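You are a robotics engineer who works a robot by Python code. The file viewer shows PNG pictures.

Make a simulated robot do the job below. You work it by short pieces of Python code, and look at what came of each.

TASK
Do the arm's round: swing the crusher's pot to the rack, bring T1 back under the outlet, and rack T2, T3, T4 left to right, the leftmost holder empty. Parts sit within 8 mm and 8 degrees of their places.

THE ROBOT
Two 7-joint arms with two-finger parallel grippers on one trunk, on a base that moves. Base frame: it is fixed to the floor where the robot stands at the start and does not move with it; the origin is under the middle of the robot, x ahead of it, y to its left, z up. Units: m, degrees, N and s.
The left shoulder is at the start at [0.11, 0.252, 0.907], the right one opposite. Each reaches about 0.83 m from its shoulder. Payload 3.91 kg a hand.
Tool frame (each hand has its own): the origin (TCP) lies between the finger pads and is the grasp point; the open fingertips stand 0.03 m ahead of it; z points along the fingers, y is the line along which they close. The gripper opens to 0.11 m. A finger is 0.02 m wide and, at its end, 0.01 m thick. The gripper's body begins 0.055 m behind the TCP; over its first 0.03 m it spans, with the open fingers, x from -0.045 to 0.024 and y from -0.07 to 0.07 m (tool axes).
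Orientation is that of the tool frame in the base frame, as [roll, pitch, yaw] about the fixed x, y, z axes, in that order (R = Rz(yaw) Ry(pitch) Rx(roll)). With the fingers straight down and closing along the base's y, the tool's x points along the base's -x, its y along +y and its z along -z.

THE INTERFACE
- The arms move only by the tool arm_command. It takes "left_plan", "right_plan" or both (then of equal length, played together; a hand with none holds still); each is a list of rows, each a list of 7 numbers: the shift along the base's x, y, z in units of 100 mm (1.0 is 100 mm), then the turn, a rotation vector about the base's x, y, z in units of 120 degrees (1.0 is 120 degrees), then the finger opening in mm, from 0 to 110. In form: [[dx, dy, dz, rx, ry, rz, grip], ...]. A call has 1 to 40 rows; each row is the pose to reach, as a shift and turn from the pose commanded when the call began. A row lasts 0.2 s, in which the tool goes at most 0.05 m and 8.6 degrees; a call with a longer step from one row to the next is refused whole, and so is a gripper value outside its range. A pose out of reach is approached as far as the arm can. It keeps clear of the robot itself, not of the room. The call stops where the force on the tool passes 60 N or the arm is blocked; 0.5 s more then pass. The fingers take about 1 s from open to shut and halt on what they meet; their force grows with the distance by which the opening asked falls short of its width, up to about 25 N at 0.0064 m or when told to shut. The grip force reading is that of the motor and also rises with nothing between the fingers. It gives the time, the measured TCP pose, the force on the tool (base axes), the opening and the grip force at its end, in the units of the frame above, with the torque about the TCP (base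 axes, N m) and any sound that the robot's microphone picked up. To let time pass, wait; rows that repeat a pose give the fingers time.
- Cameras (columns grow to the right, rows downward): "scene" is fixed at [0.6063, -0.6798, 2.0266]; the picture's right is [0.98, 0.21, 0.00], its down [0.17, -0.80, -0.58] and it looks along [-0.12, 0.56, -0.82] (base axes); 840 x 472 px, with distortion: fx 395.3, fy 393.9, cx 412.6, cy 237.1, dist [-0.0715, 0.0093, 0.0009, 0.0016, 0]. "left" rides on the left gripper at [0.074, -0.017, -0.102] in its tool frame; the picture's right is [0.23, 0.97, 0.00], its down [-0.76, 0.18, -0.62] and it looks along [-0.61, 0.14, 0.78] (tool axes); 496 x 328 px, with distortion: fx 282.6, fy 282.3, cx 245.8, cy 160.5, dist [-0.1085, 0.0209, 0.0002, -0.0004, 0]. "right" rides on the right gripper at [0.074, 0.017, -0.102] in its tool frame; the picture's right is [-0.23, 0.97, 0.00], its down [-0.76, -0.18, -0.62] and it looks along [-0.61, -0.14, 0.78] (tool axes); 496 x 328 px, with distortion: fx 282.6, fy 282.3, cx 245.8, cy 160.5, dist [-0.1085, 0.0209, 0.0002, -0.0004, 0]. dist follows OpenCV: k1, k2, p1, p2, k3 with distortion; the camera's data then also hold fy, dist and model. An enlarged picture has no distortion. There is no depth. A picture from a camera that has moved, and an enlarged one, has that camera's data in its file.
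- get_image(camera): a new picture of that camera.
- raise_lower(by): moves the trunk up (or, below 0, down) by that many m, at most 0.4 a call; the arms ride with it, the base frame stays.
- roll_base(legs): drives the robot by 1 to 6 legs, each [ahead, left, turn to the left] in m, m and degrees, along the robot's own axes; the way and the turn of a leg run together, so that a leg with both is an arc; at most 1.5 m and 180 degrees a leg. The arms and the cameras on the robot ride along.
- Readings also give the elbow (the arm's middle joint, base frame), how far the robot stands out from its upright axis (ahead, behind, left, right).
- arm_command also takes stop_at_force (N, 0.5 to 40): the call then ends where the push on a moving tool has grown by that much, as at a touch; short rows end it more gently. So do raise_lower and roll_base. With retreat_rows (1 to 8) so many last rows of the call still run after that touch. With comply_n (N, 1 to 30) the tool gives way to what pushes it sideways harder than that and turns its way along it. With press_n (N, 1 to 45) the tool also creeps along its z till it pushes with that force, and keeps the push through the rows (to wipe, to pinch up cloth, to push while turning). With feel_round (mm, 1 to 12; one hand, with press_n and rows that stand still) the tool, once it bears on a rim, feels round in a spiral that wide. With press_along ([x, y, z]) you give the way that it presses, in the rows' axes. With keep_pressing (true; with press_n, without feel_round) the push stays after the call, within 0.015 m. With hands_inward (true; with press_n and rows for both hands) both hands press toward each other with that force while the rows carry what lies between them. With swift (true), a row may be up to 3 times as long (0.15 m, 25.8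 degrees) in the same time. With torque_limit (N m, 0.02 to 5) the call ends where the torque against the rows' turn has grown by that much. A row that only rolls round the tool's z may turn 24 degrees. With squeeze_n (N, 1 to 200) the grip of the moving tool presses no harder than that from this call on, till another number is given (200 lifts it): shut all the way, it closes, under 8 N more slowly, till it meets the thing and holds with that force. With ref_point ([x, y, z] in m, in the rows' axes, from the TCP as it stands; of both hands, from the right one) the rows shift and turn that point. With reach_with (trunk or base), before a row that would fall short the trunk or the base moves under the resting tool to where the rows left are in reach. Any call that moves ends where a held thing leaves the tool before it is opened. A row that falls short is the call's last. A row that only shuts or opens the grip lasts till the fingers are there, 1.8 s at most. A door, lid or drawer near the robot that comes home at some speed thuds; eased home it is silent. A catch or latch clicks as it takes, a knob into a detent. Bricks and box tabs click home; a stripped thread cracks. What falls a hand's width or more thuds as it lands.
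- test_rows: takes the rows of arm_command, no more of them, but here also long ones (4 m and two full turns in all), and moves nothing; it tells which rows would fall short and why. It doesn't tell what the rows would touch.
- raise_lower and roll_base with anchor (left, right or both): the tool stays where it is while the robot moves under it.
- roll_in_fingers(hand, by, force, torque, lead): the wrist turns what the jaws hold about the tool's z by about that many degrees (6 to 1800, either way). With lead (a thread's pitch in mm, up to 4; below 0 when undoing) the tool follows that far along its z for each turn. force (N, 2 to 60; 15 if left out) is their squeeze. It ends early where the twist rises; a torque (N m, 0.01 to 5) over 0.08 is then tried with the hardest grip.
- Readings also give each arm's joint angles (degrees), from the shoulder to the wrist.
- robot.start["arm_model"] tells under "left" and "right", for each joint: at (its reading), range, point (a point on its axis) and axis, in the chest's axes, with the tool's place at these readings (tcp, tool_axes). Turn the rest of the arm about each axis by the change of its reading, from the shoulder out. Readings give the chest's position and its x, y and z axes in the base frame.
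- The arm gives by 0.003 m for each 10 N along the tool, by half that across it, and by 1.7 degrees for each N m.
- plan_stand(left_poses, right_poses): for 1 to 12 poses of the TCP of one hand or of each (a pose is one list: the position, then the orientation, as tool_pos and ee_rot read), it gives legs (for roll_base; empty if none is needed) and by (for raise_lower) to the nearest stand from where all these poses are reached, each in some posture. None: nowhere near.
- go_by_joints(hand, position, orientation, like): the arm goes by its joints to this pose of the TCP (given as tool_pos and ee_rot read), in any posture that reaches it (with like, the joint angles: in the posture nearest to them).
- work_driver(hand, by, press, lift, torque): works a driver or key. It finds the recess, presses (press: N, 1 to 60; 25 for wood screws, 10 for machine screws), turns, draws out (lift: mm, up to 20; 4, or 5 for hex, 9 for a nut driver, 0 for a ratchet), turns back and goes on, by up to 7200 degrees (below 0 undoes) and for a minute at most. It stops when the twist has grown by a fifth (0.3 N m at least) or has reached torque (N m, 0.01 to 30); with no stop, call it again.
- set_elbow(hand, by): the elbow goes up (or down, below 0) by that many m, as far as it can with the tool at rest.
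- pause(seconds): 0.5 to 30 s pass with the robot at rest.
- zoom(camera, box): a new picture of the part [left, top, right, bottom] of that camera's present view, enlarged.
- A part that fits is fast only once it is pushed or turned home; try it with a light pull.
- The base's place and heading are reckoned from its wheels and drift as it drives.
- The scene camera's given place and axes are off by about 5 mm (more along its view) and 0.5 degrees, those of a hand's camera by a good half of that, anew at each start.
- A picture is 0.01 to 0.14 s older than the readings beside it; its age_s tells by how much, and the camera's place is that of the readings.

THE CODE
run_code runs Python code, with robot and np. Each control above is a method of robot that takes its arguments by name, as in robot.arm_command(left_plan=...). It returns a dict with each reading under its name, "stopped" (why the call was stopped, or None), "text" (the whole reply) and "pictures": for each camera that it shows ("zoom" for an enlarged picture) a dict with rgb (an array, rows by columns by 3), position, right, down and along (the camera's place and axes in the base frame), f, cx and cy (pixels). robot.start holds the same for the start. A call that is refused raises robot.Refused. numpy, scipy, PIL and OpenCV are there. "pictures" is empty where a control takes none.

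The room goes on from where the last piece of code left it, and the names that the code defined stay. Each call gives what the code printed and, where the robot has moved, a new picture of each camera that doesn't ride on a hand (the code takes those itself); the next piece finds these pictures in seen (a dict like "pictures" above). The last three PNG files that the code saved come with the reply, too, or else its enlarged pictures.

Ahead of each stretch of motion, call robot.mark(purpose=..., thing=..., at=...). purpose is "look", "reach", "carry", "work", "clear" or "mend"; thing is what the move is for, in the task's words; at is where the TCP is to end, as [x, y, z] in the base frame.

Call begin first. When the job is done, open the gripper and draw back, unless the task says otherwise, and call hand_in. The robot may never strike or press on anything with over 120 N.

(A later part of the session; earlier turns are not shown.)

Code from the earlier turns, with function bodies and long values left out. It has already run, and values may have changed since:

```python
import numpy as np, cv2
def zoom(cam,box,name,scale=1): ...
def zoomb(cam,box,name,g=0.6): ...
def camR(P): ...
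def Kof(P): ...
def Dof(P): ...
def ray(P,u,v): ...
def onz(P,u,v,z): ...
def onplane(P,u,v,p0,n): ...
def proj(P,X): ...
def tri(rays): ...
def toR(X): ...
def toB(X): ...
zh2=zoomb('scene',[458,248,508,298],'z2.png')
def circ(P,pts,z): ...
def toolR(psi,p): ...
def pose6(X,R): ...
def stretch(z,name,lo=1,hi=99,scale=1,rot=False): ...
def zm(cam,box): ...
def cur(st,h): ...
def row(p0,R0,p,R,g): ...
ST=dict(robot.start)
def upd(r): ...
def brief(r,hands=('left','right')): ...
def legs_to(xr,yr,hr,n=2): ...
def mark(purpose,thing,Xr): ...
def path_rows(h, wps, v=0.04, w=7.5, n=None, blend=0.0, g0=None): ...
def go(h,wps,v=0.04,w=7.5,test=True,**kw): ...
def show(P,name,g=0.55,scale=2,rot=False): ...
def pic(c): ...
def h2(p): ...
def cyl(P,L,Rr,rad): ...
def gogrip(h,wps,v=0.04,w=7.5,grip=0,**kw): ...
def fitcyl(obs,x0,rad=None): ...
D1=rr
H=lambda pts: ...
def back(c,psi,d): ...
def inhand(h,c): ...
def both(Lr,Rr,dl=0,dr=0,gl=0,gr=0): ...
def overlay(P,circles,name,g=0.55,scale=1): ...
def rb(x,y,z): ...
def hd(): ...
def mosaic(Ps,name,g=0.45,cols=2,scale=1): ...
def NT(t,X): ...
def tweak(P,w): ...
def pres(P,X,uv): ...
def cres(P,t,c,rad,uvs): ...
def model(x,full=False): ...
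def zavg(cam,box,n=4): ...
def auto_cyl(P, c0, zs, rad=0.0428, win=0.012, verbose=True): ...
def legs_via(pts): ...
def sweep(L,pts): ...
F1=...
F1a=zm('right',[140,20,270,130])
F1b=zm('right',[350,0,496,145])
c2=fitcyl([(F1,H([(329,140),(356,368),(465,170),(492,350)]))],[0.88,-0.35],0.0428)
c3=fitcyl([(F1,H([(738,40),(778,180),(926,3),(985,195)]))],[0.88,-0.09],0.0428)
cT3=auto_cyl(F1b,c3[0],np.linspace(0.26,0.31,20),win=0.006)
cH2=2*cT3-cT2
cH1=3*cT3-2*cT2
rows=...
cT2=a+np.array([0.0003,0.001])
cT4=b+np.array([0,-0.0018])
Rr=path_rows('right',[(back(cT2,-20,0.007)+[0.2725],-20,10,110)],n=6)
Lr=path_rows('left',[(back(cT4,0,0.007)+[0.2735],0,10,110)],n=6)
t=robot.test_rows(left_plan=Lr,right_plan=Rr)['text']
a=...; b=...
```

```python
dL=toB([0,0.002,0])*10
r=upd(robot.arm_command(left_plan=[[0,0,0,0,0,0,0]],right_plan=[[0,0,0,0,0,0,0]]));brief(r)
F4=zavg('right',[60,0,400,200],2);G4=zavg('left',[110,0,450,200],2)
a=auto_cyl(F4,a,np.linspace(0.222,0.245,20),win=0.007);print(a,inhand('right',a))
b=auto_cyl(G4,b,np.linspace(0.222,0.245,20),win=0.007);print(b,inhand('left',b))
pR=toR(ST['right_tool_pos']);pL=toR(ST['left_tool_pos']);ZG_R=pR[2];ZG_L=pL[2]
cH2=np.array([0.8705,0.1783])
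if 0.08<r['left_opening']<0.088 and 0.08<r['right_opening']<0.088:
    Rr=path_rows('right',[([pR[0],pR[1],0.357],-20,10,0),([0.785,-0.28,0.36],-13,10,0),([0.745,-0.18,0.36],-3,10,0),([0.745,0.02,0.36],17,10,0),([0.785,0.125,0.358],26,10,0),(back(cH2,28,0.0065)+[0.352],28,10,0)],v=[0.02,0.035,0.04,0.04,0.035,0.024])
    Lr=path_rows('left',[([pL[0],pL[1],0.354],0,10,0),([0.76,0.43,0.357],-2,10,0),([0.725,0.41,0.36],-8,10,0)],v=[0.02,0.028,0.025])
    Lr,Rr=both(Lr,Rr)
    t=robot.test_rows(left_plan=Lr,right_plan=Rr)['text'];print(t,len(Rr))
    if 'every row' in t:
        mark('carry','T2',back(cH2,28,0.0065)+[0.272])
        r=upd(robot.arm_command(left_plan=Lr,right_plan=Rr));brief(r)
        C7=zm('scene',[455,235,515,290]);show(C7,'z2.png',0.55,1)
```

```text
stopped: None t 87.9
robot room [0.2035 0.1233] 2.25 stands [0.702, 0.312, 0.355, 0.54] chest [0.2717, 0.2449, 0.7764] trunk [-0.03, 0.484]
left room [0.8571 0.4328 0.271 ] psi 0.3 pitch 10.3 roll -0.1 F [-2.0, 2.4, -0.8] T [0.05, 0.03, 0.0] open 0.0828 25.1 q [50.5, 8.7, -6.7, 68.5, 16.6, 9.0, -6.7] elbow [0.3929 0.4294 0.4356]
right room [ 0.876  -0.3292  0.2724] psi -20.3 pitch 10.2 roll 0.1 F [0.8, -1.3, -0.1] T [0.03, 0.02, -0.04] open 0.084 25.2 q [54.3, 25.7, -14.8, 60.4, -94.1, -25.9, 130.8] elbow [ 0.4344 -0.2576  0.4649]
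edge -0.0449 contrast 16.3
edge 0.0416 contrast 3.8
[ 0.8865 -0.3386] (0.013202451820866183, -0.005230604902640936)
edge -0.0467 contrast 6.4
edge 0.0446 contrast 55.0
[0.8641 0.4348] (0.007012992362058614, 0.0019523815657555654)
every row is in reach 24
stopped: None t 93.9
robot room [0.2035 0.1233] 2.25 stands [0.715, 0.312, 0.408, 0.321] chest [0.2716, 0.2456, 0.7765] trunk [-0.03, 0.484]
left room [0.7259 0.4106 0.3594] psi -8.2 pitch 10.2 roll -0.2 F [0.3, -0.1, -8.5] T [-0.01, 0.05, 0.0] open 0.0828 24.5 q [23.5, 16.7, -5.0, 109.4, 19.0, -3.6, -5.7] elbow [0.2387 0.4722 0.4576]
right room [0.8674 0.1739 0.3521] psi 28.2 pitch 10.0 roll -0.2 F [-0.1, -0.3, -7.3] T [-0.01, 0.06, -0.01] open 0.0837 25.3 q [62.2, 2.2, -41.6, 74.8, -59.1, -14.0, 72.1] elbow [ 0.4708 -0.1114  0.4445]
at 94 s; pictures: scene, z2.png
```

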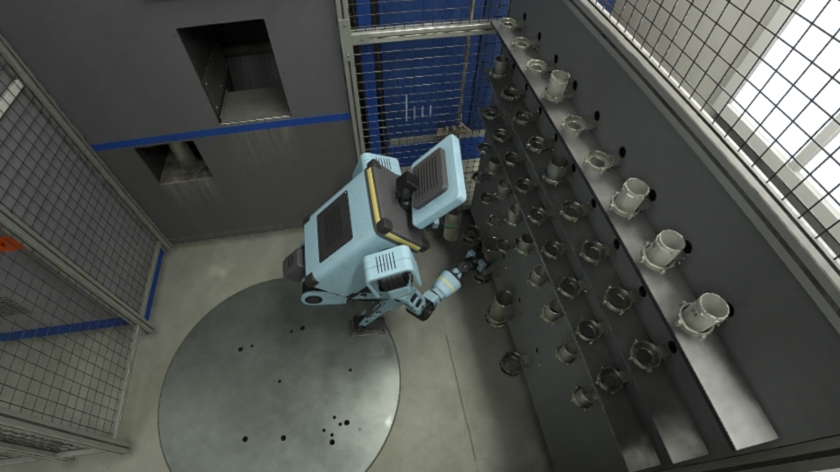

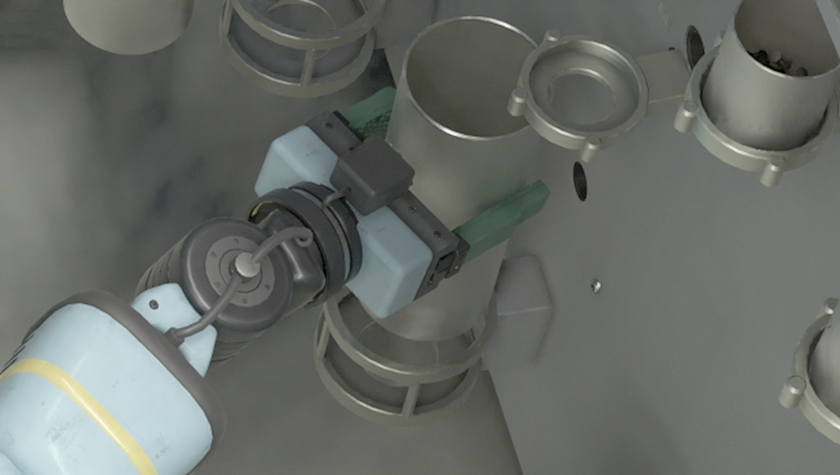

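```python
print('rim',circ(C7,[(405,68),(420,35),(470,16),(520,32),(415,100),(445,127),(485,137),(520,130)],0.435))
print('base',circ(C7,[(380,324),(400,336),(425,341),(455,337),(478,322),(490,303)],0.206))
print('ring',circ(zh2,[(336,200),(425,127),(524,215),(435,288),(360,150),(495,155),(365,260),(500,263)],0.187))
C7b=zm('scene',[462,255,506,288])
overlay(C7b,[(0.8758,0.1528,0.187,0.048,(255,0,0)),(0.8758,0.1528,0.187,0.054,(255,0,0)),(0.876,0.1528,0.206,0.0425,(0,255,0))],'z1.png',scale=1.5)
F5=pic('right');show(F5,'z2.png')
```

```text
rim (array([0.8778, 0.1542]), np.float64(0.04147696959192811), np.float64(0.0002076245939619652))
base (array([0.8809, 0.1546]), np.float64(0.042994420801678444), np.float64(0.0001917141687139344))
ring (array([0.876 , 0.1531]), np.float64(0.053147262817318214), np.float64(0.0006608957815488232))
at 94 s; pictures: z1.png, z2.png
```

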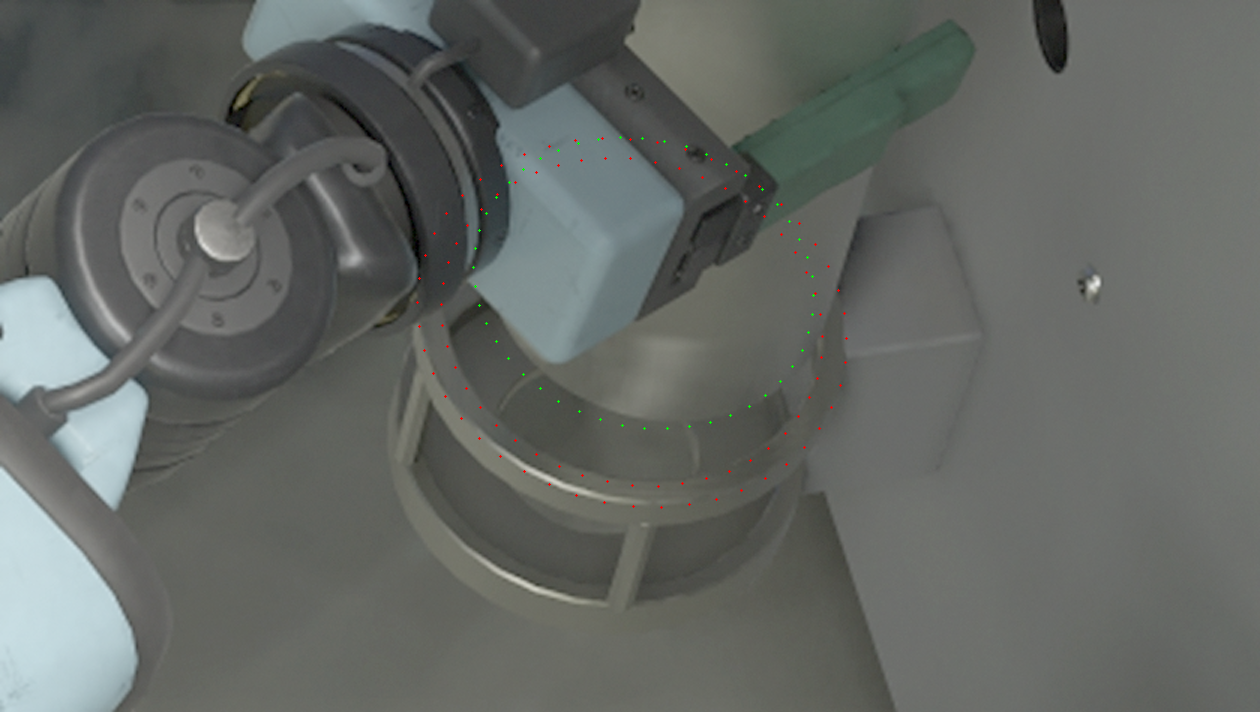

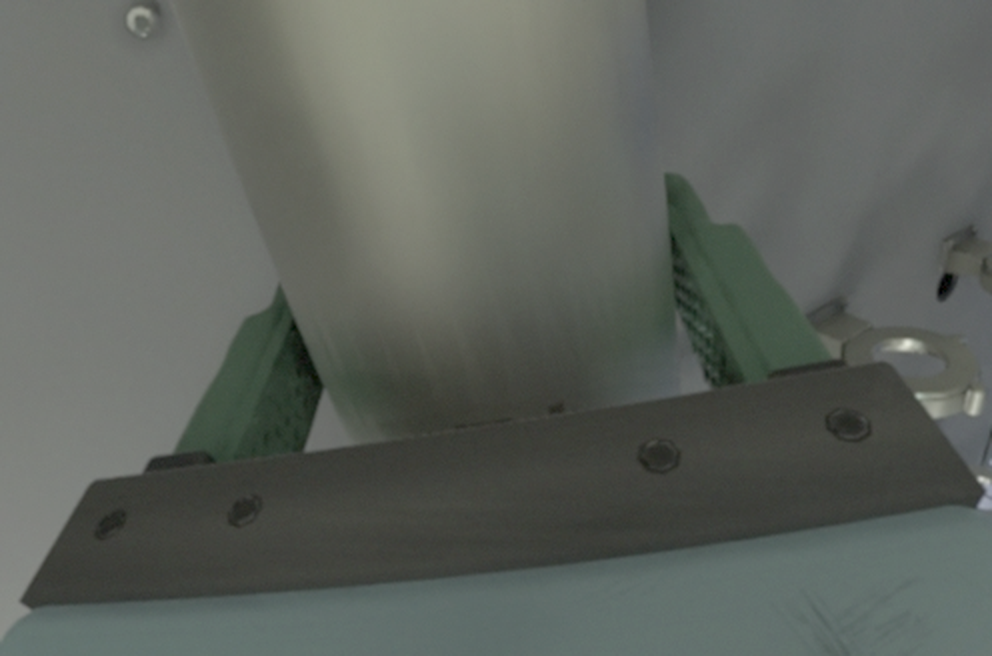

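```python
p=toR(ST['right_tool_pos']);q=[p[0]-0.003,p[1]-0.001]
r=go('right',[(q+[0.345],28.2,10.3,0),(q+[0.265],28.2,10.3,0)],v=0.005,stop_at_force=6)
C8=zm('scene',[455,238,515,293]);overlay(C8,[(0.877,0.153,0.355,0.042,(255,0,0))],'z2.png',scale=1.5)
```

```text
stopped: stopped in row 19 (right hand): the force on the tool changed by as much as was asked; the commanded pose now lies on the row's line, as far along as the tool got t 98.5
robot room [0.2035 0.1233] 2.25 stands [0.712, 0.312, 0.408, 0.321] chest [0.2717, 0.2457, 0.776] trunk [-0.03, 0.484]
right room [0.8644 0.174  0.2722] psi 28.4 pitch 10.1 roll -0.0 F [-0.3, 0.5, -6.9] T [0.03, 0.04, -0.02] open 0.0834 23.7 q [70.2, 2.1, -56.6, 52.3, -104.5, -22.9, 132.1] elbow [ 0.5102 -0.102   0.46  ]
at 99 s; pictures: scene, z2.png
```

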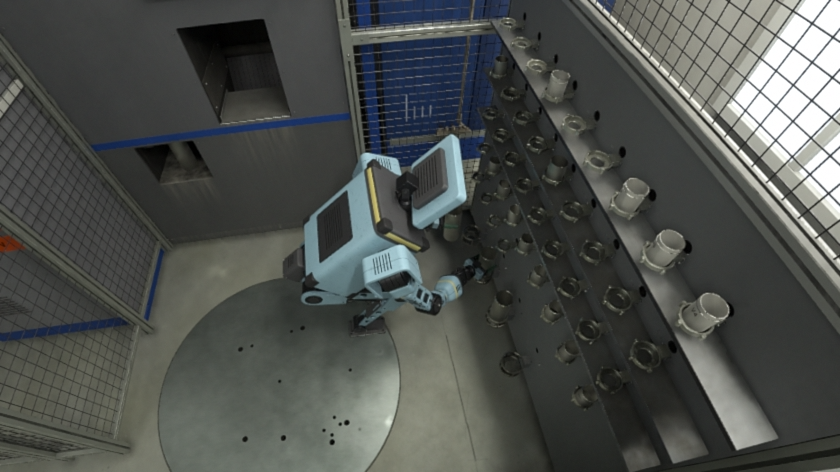

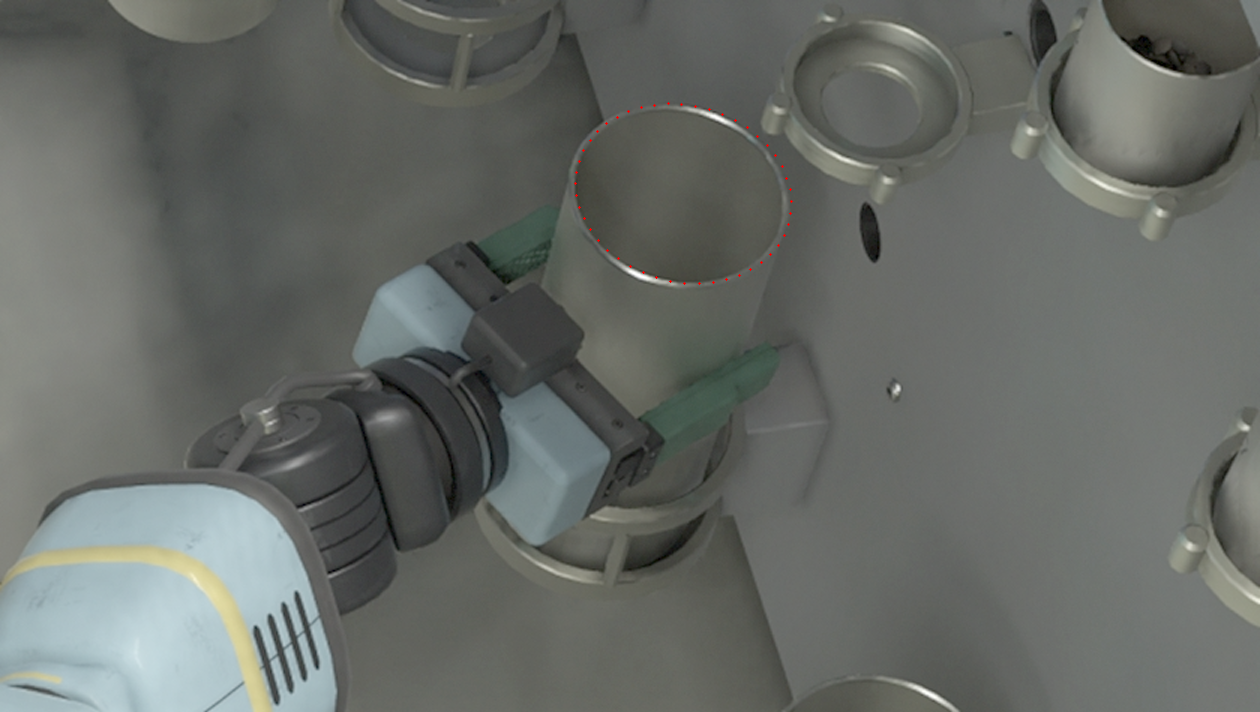

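```python
print('rack end',toR(onz(F1,*h2((72,177)),0)),'thing',toR(onz(F1,*h2((45,175)),0)),toR(onz(F1,*h2((0,168)),0)))
print('thing D1',[toR(onz(D1,495-(u-992)/2,327-v/2,0)) for u,v in ((1895,300),(1900,325),(1940,380),(1983,430))])
p=toR(ST['right_tool_pos'])
wp=[(back(p,28.3,0.088)+[0.277],28.3,10,110),([0.735,0.04,0.33],25,27,110),(rb(0.47,-0.19,0.36),hd()+15,50,110)]
rows=[[0,0,0,0,0,0,110]]+path_rows('right',wp,v=[0.025,0.04,0.04])
t=robot.test_rows(right_plan=rows)['text'];print(t)
if 'every row' in t:
    mark('clear','T2',wp[-1][0])
    r=upd(robot.arm_command(right_plan=rows));brief(r)
    C9=zm('scene',[455,238,515,293]);overlay(C9,[(0.877,0.153,0.355,0.042,(255,0,0))],'z2.png',scale=1)
    F6=pic('right');show(F6,'z1.png',rot=True)
```

```text
rack end [ 0.9944 -0.884   0.    ] thing [ 0.9684 -0.9007  0.    ] [ 0.9225 -0.9178  0.    ]
thing D1 [array([ 0.9624, -0.9364,  0.    ]), array([ 0.9184, -0.9125,  0.    ]), array([ 0.8228, -0.9083,  0.    ]), array([ 0.7435, -0.9154,  0.    ])]
every row is in reach
stopped: None t 102.6
robot room [0.2035 0.1233] 2.25 stands [0.571, 0.312, 0.408, 0.563] chest [0.273, 0.2458, 0.7772] trunk [-0.03, 0.484]
left room [0.7257 0.4106 0.3597] psi -8.4 pitch 10.2 roll -0.3 F [0.1, 0.0, -8.7] T [-0.04, 0.08, 0.02] open 0.0828 24.5 q [23.5, 16.7, -5.0, 109.5, 19.0, -3.7, -5.7] elbow [0.2387 0.4722 0.4576]
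right room [ 0.6791 -0.0453  0.3612] psi 17.3 pitch 50.1 roll 0.3 F [0.2, 0.3, 0.0] T [0.0, 0.01, 0.02] open 0.1095 0.0 q [53.8, 48.9, -53.3, 130.5, 0.8, -65.1, 54.9] elbow [ 0.4232 -0.3536  0.5306]
at 103 s; pictures: scene, z2.png, z1.png
```

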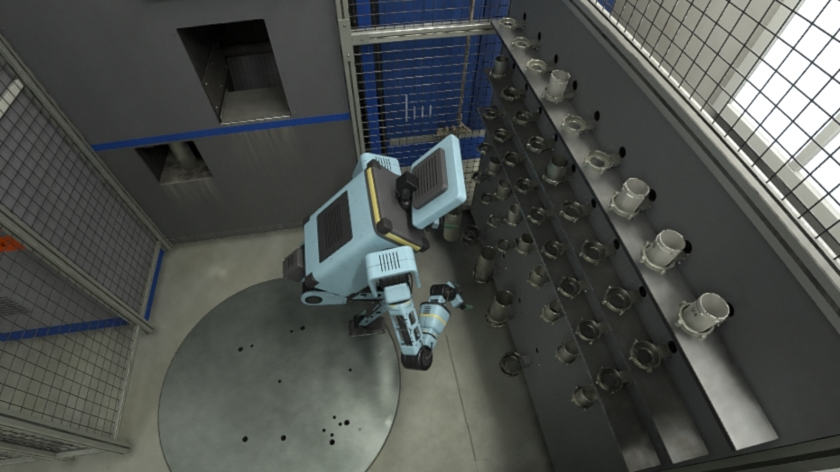

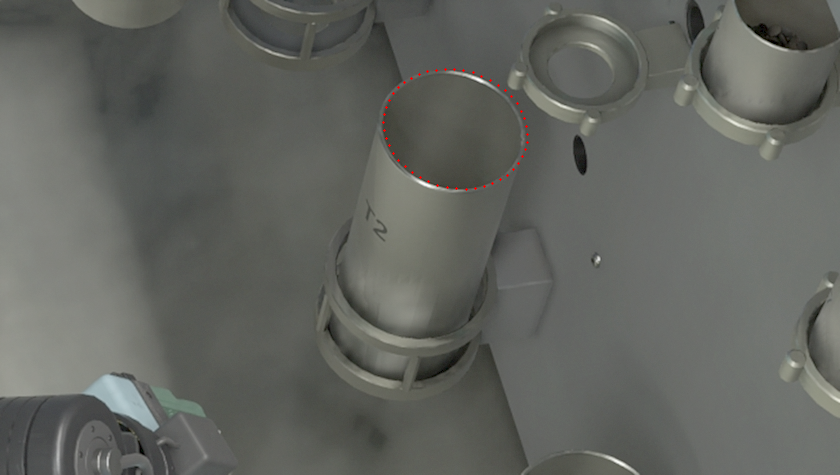

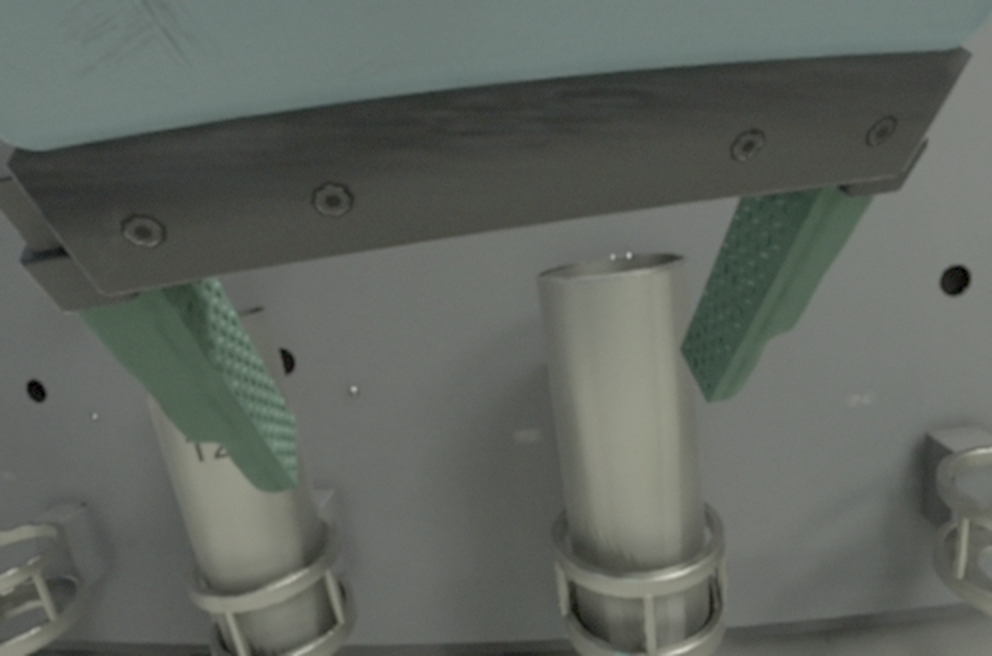

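```python
mark('carry','T4',back([0.8825,-0.333],-28,0.007)+[0.271])
r=go('left',[(rb(0.51,0.11,0.358),hd()-14,10,0)],v=0.036)
if r and not r['stopped']:
    L=legs_via([(0.225,-0.175,-14)]);print(L,sweep(L,[(0.56,0.10),(0.55,0.165),(0.2,-0.565),(-0.32,-0.25)]))
    r=upd(robot.roll_base(legs=L));brief(r)
    F7=pic('right');show(F7,'z1.png')
```

```text
stopped: None t 105.9
robot room [0.2035 0.1233] 2.25 stands [0.549, 0.312, 0.353, 0.563] chest [0.2729, 0.2456, 0.7777] trunk [-0.03, 0.484]
left room [0.7078 0.2526 0.3586] psi -11.5 pitch 9.8 roll -0.4 F [0.5, -0.3, -7.7] T [0.0, 0.09, 0.0] open 0.0828 24.9 q [25.6, 8.5, -24.9, 109.1, -67.2, -13.5, 67.2] elbow [0.246  0.4149 0.4452]
[[0.05206358640671967, -0.29554171273361723, -16.25]] (array([-0.1457, -0.7715]), array([0.7992, 0.3061]))
stopped: None t 109.9
robot room [ 0.2233 -0.1683] -13.75 stands [0.549, 0.312, 0.375, 0.563] chest [0.4063, -0.0561, 0.7757] trunk [-0.03, 0.484]
left room [ 0.7417 -0.1837  0.3586] psi -27.7 pitch 10.0 roll 0.2 F [0.6, 0.8, -8.0] T [0.04, 0.08, 0.03] open 0.0828 24.6 q [27.3, 12.0, -28.3, 109.3, -69.2, -17.6, 71.6] elbow [0.3587 0.1174 0.4432]
right room [ 0.6322 -0.4615  0.3613] psi 1.1 pitch 49.9 roll 0.2 F [0.0, 0.9, 0.3] T [0.0, 0.0, 0.04] open 0.1095 0.0 q [53.8, 48.9, -53.3, 130.4, 0.8, -65.1, 54.9] elbow [ 0.2969 -0.6869  0.5297]
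at 110 s; pictures: scene, z1.png
```

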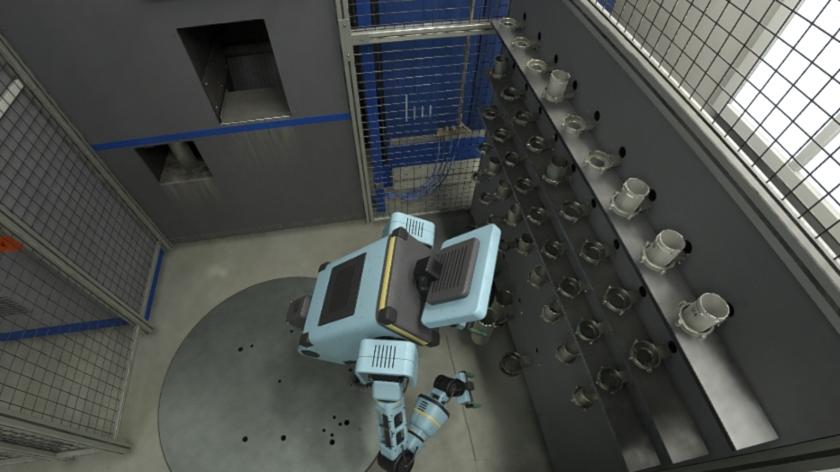

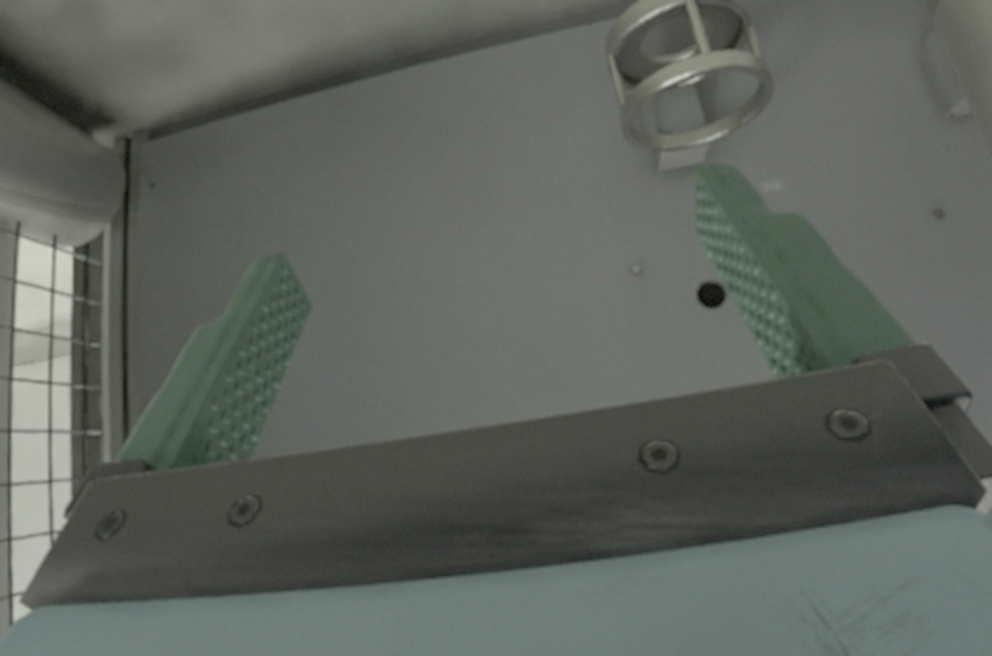

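```python
F7a=zm('right',[295,10,405,82]);show(F7a,'z1.png')
C10=zm('scene',[490,345,534,380]);overlay(C10,[(0.8765,-0.357,0.187,0.048,(255,0,0)),(0.8765,-0.357,0.187,0.054,(255,0,0))],'z2.png',scale=1.5)
```

```text
at 110 s; pictures: z1.png, z2.png
```

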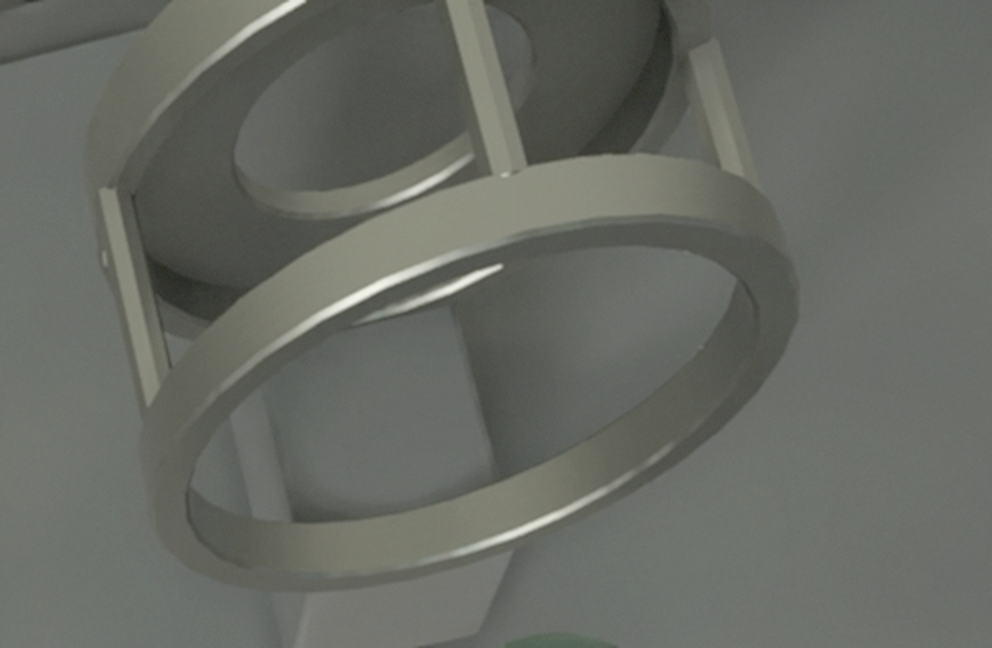

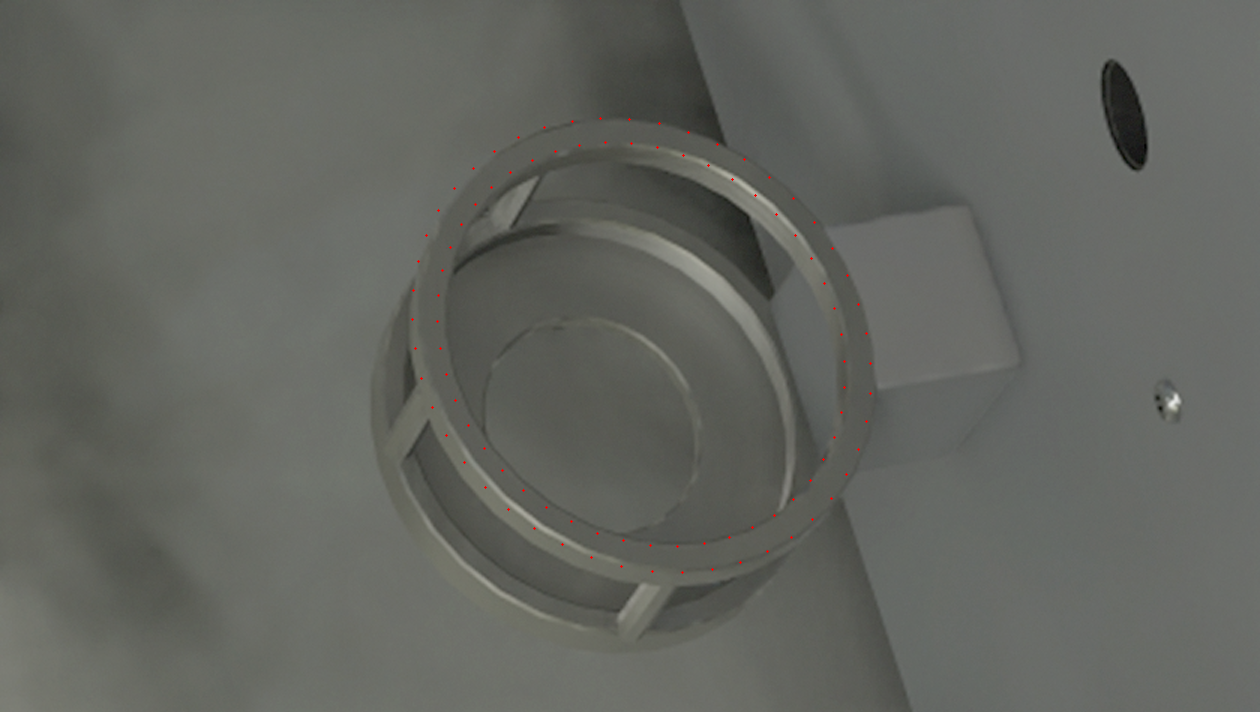

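```python
pts=H([(187,505),(198,460),(240,405),(330,337),(440,286),(550,254),(640,246),(710,259),(750,288),(758,325),(735,380),(670,445),(570,505),(440,556),(330,573),(250,567),(205,545)])
for z in (0.184,0.187,0.19): print(z,circ(F7a,pts,z))
cH4=circ(F7a,pts,0.187)[0]+np.array([-0.005,0.0]);print(cH4)
if np.linalg.norm(cH4-[0.88,-0.333])<0.025:
    r=go('left',[([0.79,-0.275,0.357],-28,10,0),(back(cH4,-28,0.007)+[0.351],-28,10.2,0)],v=[0.035,0.026])
    C11=zm('scene',[485,325,545,382]);overlay(C11,[(0.8772,-0.357,0.206,0.0425,(0,255,0)),(0.879,-0.3565,0.435,0.0425,(255,0,0))],'z2.png',scale=1.5)
    F8a=zm('right',[290,10,420,110]);show(F8a,'z1.png')
```

```text
0.184 (array([ 0.8957, -0.3212]), np.float64(0.04875531197470431), np.float64(0.0002977571267789317))
0.187 (array([ 0.8901, -0.323 ]), np.float64(0.04805980110487639), np.float64(0.0002935095215467037))
0.19 (array([ 0.8846, -0.3248]), np.float64(0.04736429023504502), np.float64(0.00028926191631451046))
[ 0.8851 -0.323 ]
stopped: None t 111.8
robot room [ 0.2232 -0.1686] -13.75 stands [0.713, 0.312, 0.312, 0.563] chest [0.4065, -0.0565, 0.7759] trunk [-0.03, 0.484]
left room [ 0.8767 -0.3202  0.3498] psi -28.0 pitch 10.1 roll 0.2 F [0.4, -0.4, -7.8] T [-0.02, 0.06, -0.01] open 0.0828 24.7 q [56.0, -5.5, -29.3, 75.2, -71.0, -16.4, 72.2] elbow [ 0.4907 -0.0195  0.4405]
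at 112 s; pictures: scene, z2.png, z1.png
```

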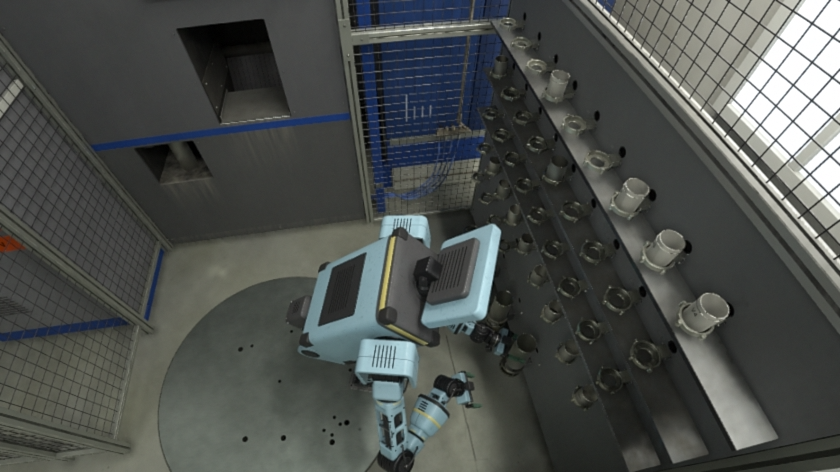

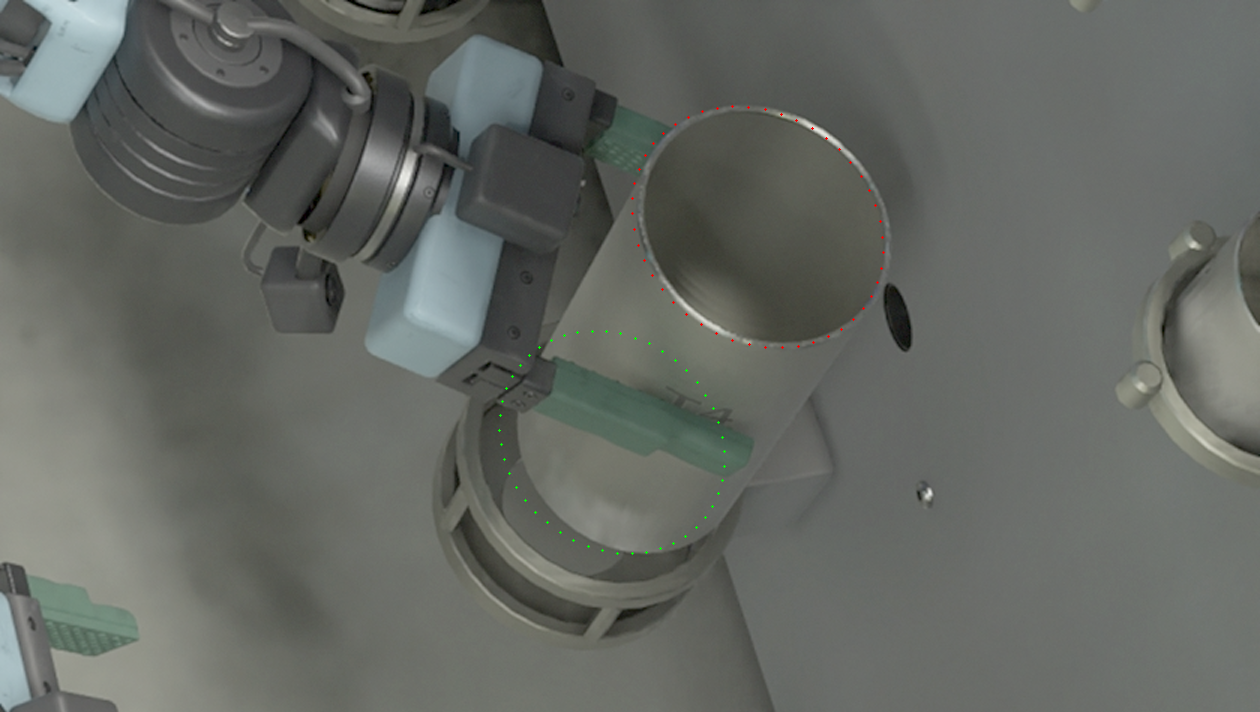

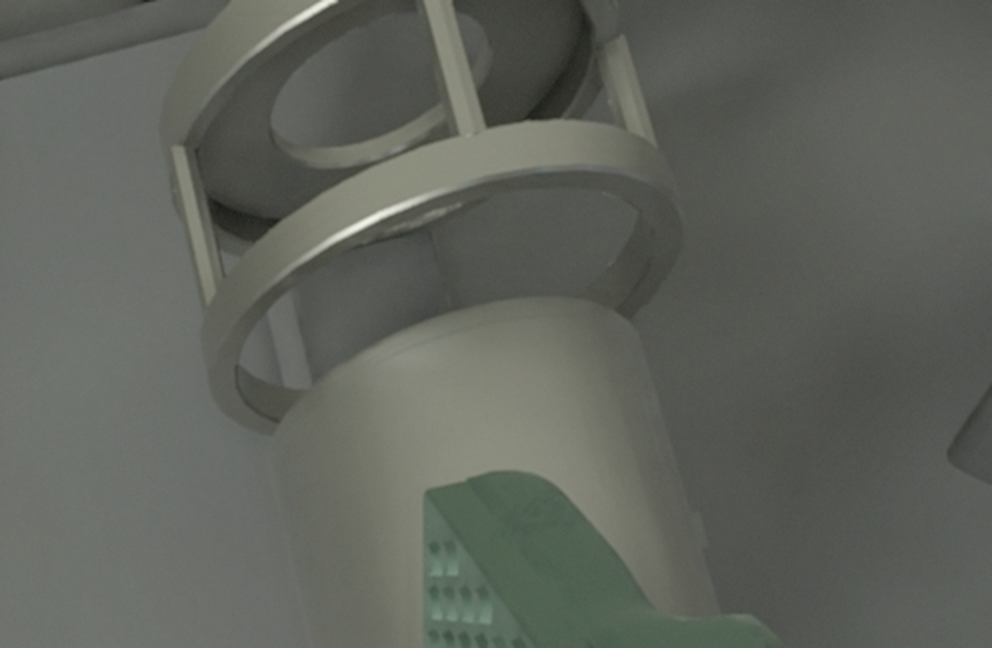

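```python
print(fitcyl([(F8a,H([(272,460),(309,640),(641,345),(718,605)]))],cH4,0.0428))
p=toR(ST['left_tool_pos']);q=[p[0]-0.0028,p[1]+0.0005]
mark('carry','T4',q+[0.271])
r=go('left',[(q+[0.343],-28,10.3,0),(q+[0.263],-28,10.3,0)],v=0.005,stop_at_force=6)
C12=zm('scene',[485,328,545,385]);overlay(C12,[(0.878,-0.3568,0.355,0.0425,(255,0,0))],'z2.png',scale=1.5)
F9=pic('right');show(F9,'z1.png',rot=True)
```

```text
(array([ 0.8953, -0.3238]), np.float64(0.0004977835580851839))
stopped: stopped in row 19 (left hand): the force on the tool changed by as much as was asked; the commanded pose now lies on the row's line, as far along as the tool got t 116.2
robot room [ 0.2232 -0.1686] -13.85 stands [0.712, 0.312, 0.317, 0.563] chest [0.4063, -0.0565, 0.776] trunk [-0.031, 0.484]
left room [ 0.8756 -0.3185  0.2708] psi -28.1 pitch 10.3 roll -0.2 F [0.8, -0.3, -4.3] T [0.08, -0.11, -0.01] open 0.0826 24.4 q [64.7, -2.4, -43.0, 52.4, -104.6, -25.9, 122.5] elbow [ 0.5386 -0.0202  0.4571]
at 116 s; pictures: scene, z2.png, z1.png
```

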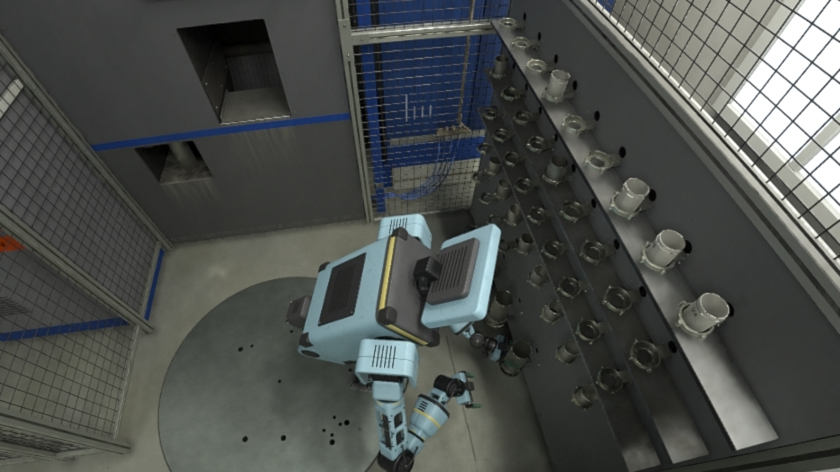

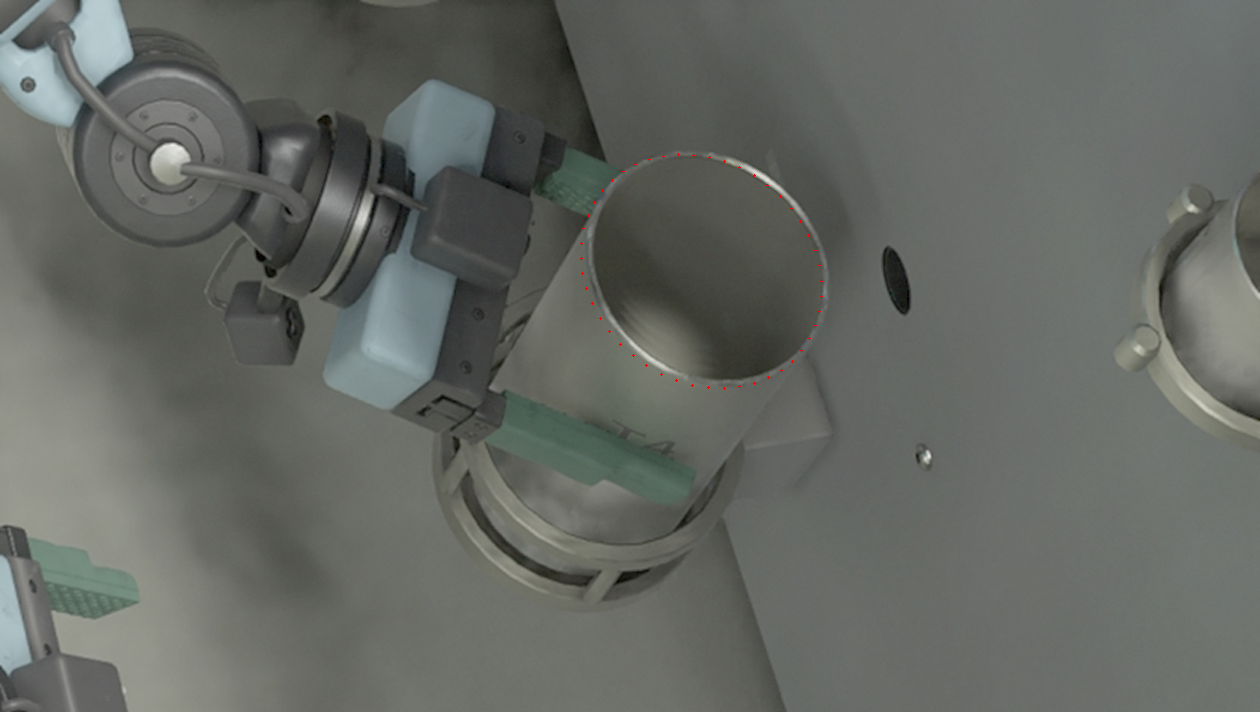

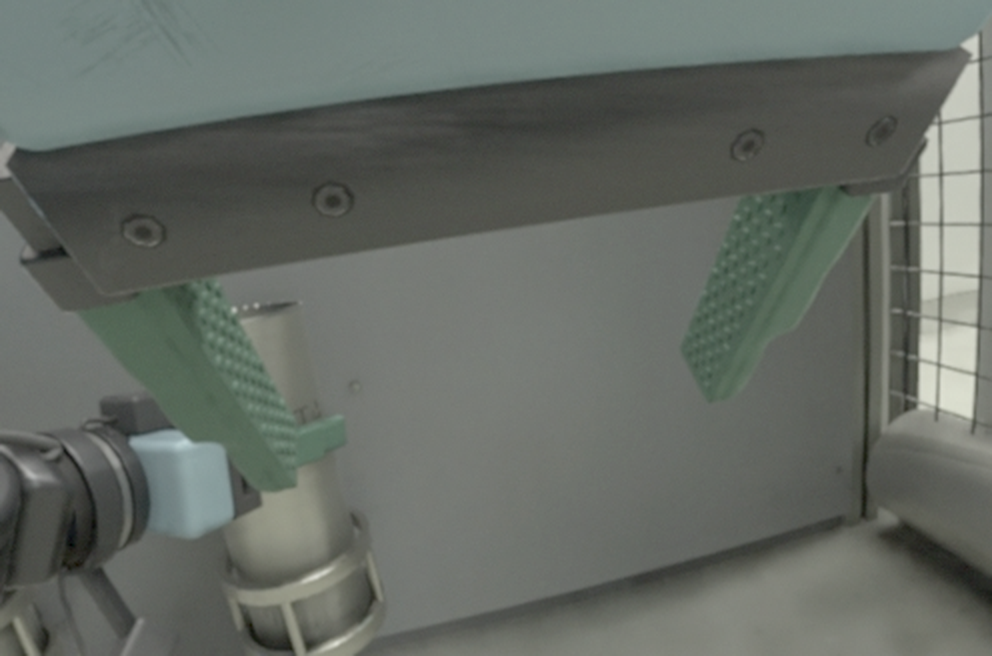

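```python
p=toR(ST['left_tool_pos'])
wp=[(back(p,-28.1,0.088)+[0.276],-28.1,10,110),([0.745,-0.21,0.325],-22,27,110),(rb(0.46,0.16,0.36),-10,50,110)]
rows=[[0,0,0,0,0,0,110]]+path_rows('left',wp,v=[0.025,0.04,0.04])
t=robot.test_rows(left_plan=rows)['text'];print(t)
if 'every row' in t:
    mark('clear','T4',wp[-1][0])
    r=upd(robot.arm_command(left_plan=rows));brief(r)
    G9=pic('left');show(G9,'z1.png',rot=True)
    C13=zm('scene',[470,283,550,385]);overlay(C13,[(0.878,-0.3568,0.355,0.0425,(255,0,0)),(0.8783,-0.1041,0.355,0.0425,(255,0,0))],'z2.png',scale=1.5)
    N3=zm('scene',[160,145,215,185]);overlay(N3,[(-0.6382,0.8773,0.524,0.0428,(0,255,0))],'z3.png',0.45,1)
```

```text
every row is in reach
stopped: None t 120.5
robot room [ 0.2232 -0.1686] -13.75 stands [0.509, 0.312, 0.417, 0.563] chest [0.4066, -0.0569, 0.7773] trunk [-0.031, 0.484]
left room [ 0.7091 -0.1251  0.3589] psi -9.9 pitch 50.1 roll -0.0 F [0.0, 0.2, 0.6] T [0.0, -0.01, 0.02] open 0.1097 0.1 q [35.3, 19.1, -34.9, 127.9, -19.2, -77.4, 43.8] elbow [0.4112 0.1408 0.4438]
right room [ 0.6321 -0.4618  0.3615] psi 1.0 pitch 50.0 roll 0.2 F [0.9, 0.0, -0.7] T [0.0, 0.0, -0.02] open 0.1095 0.1 q [53.8, 48.9, -53.3, 130.3, 0.7, -65.0, 54.9] elbow [ 0.2934 -0.6878  0.532 ]
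at 121 s; pictures: scene, z1.png, z2.png, z3.png
```

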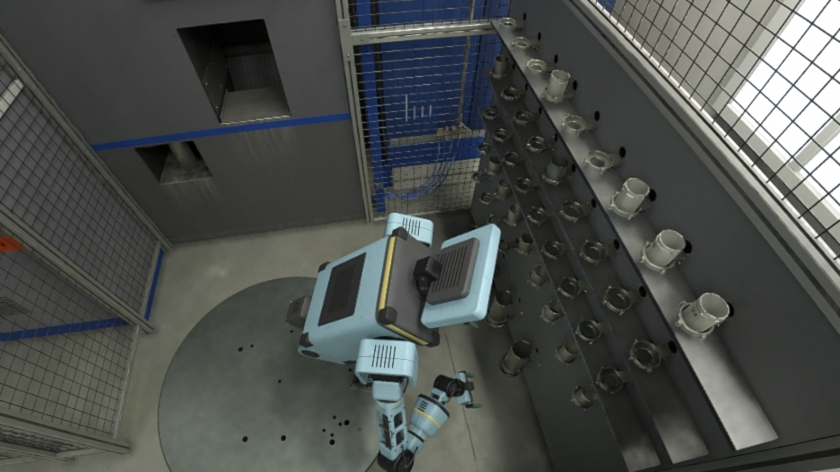

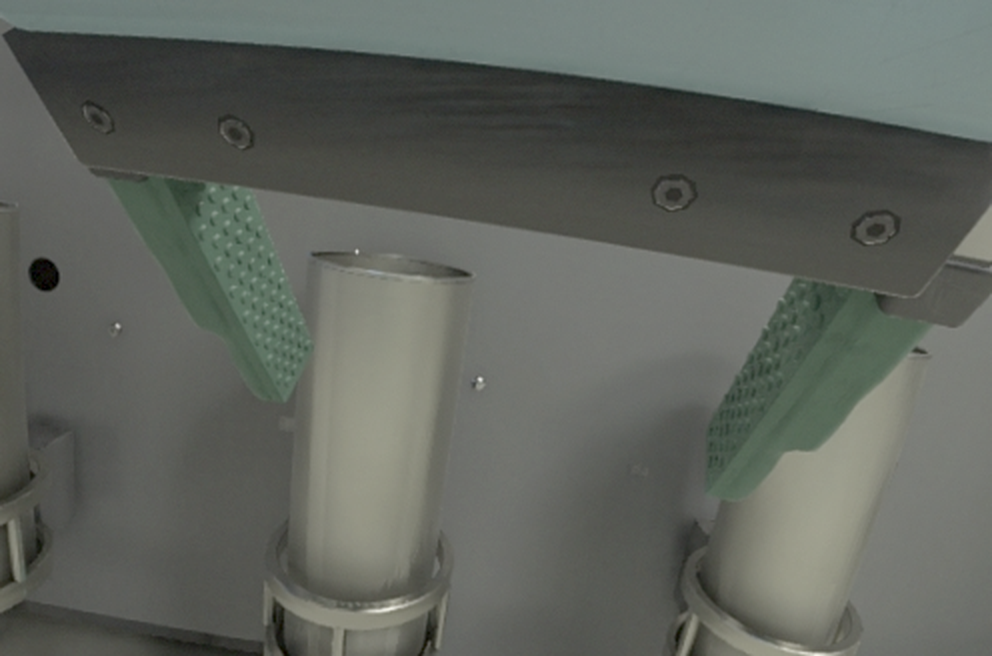

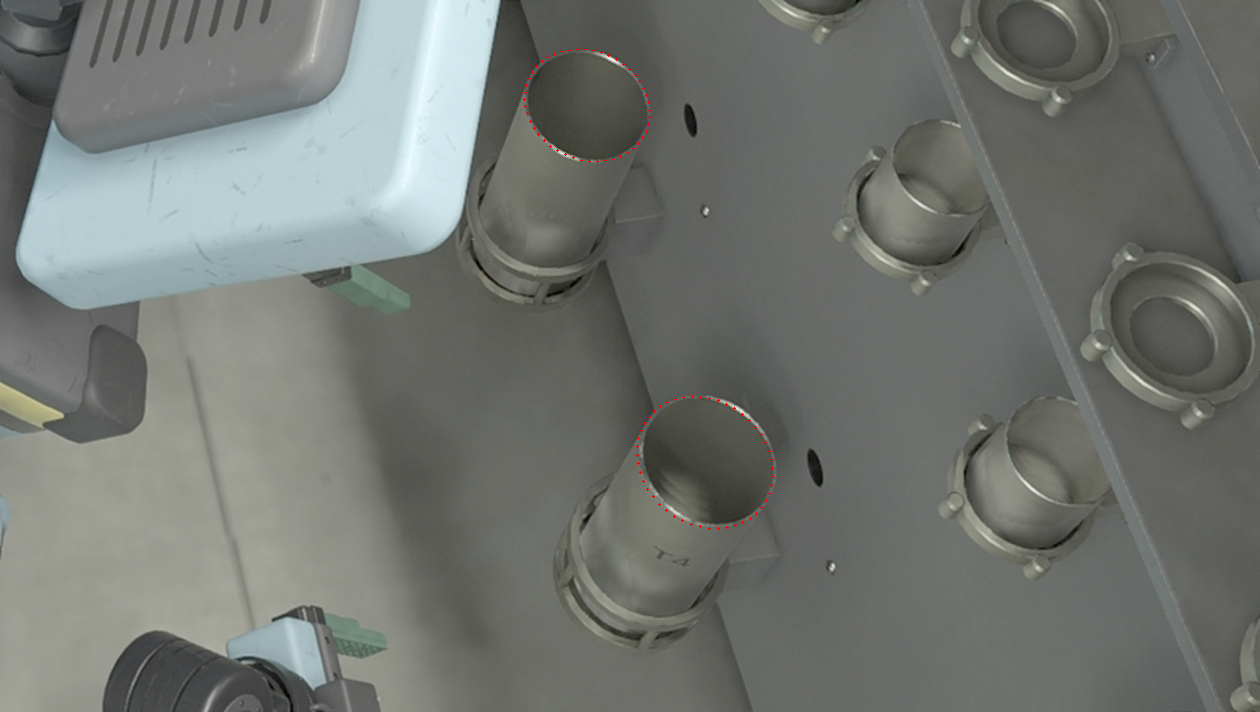

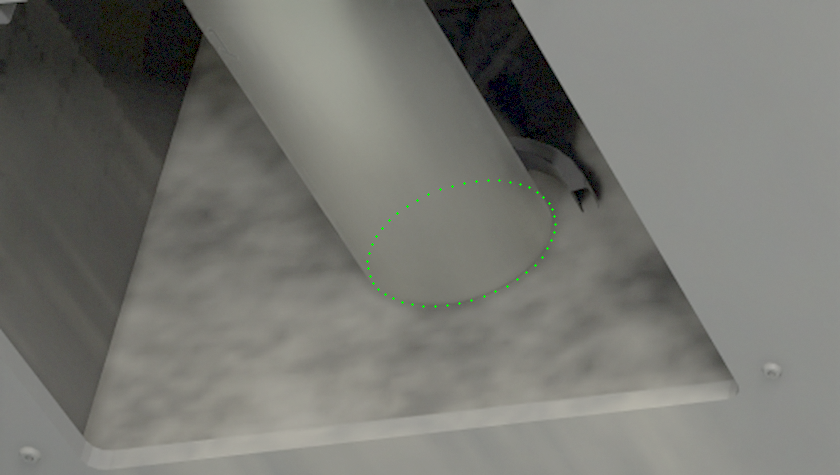

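Request:
hand_in()

```text
Handed in.
```

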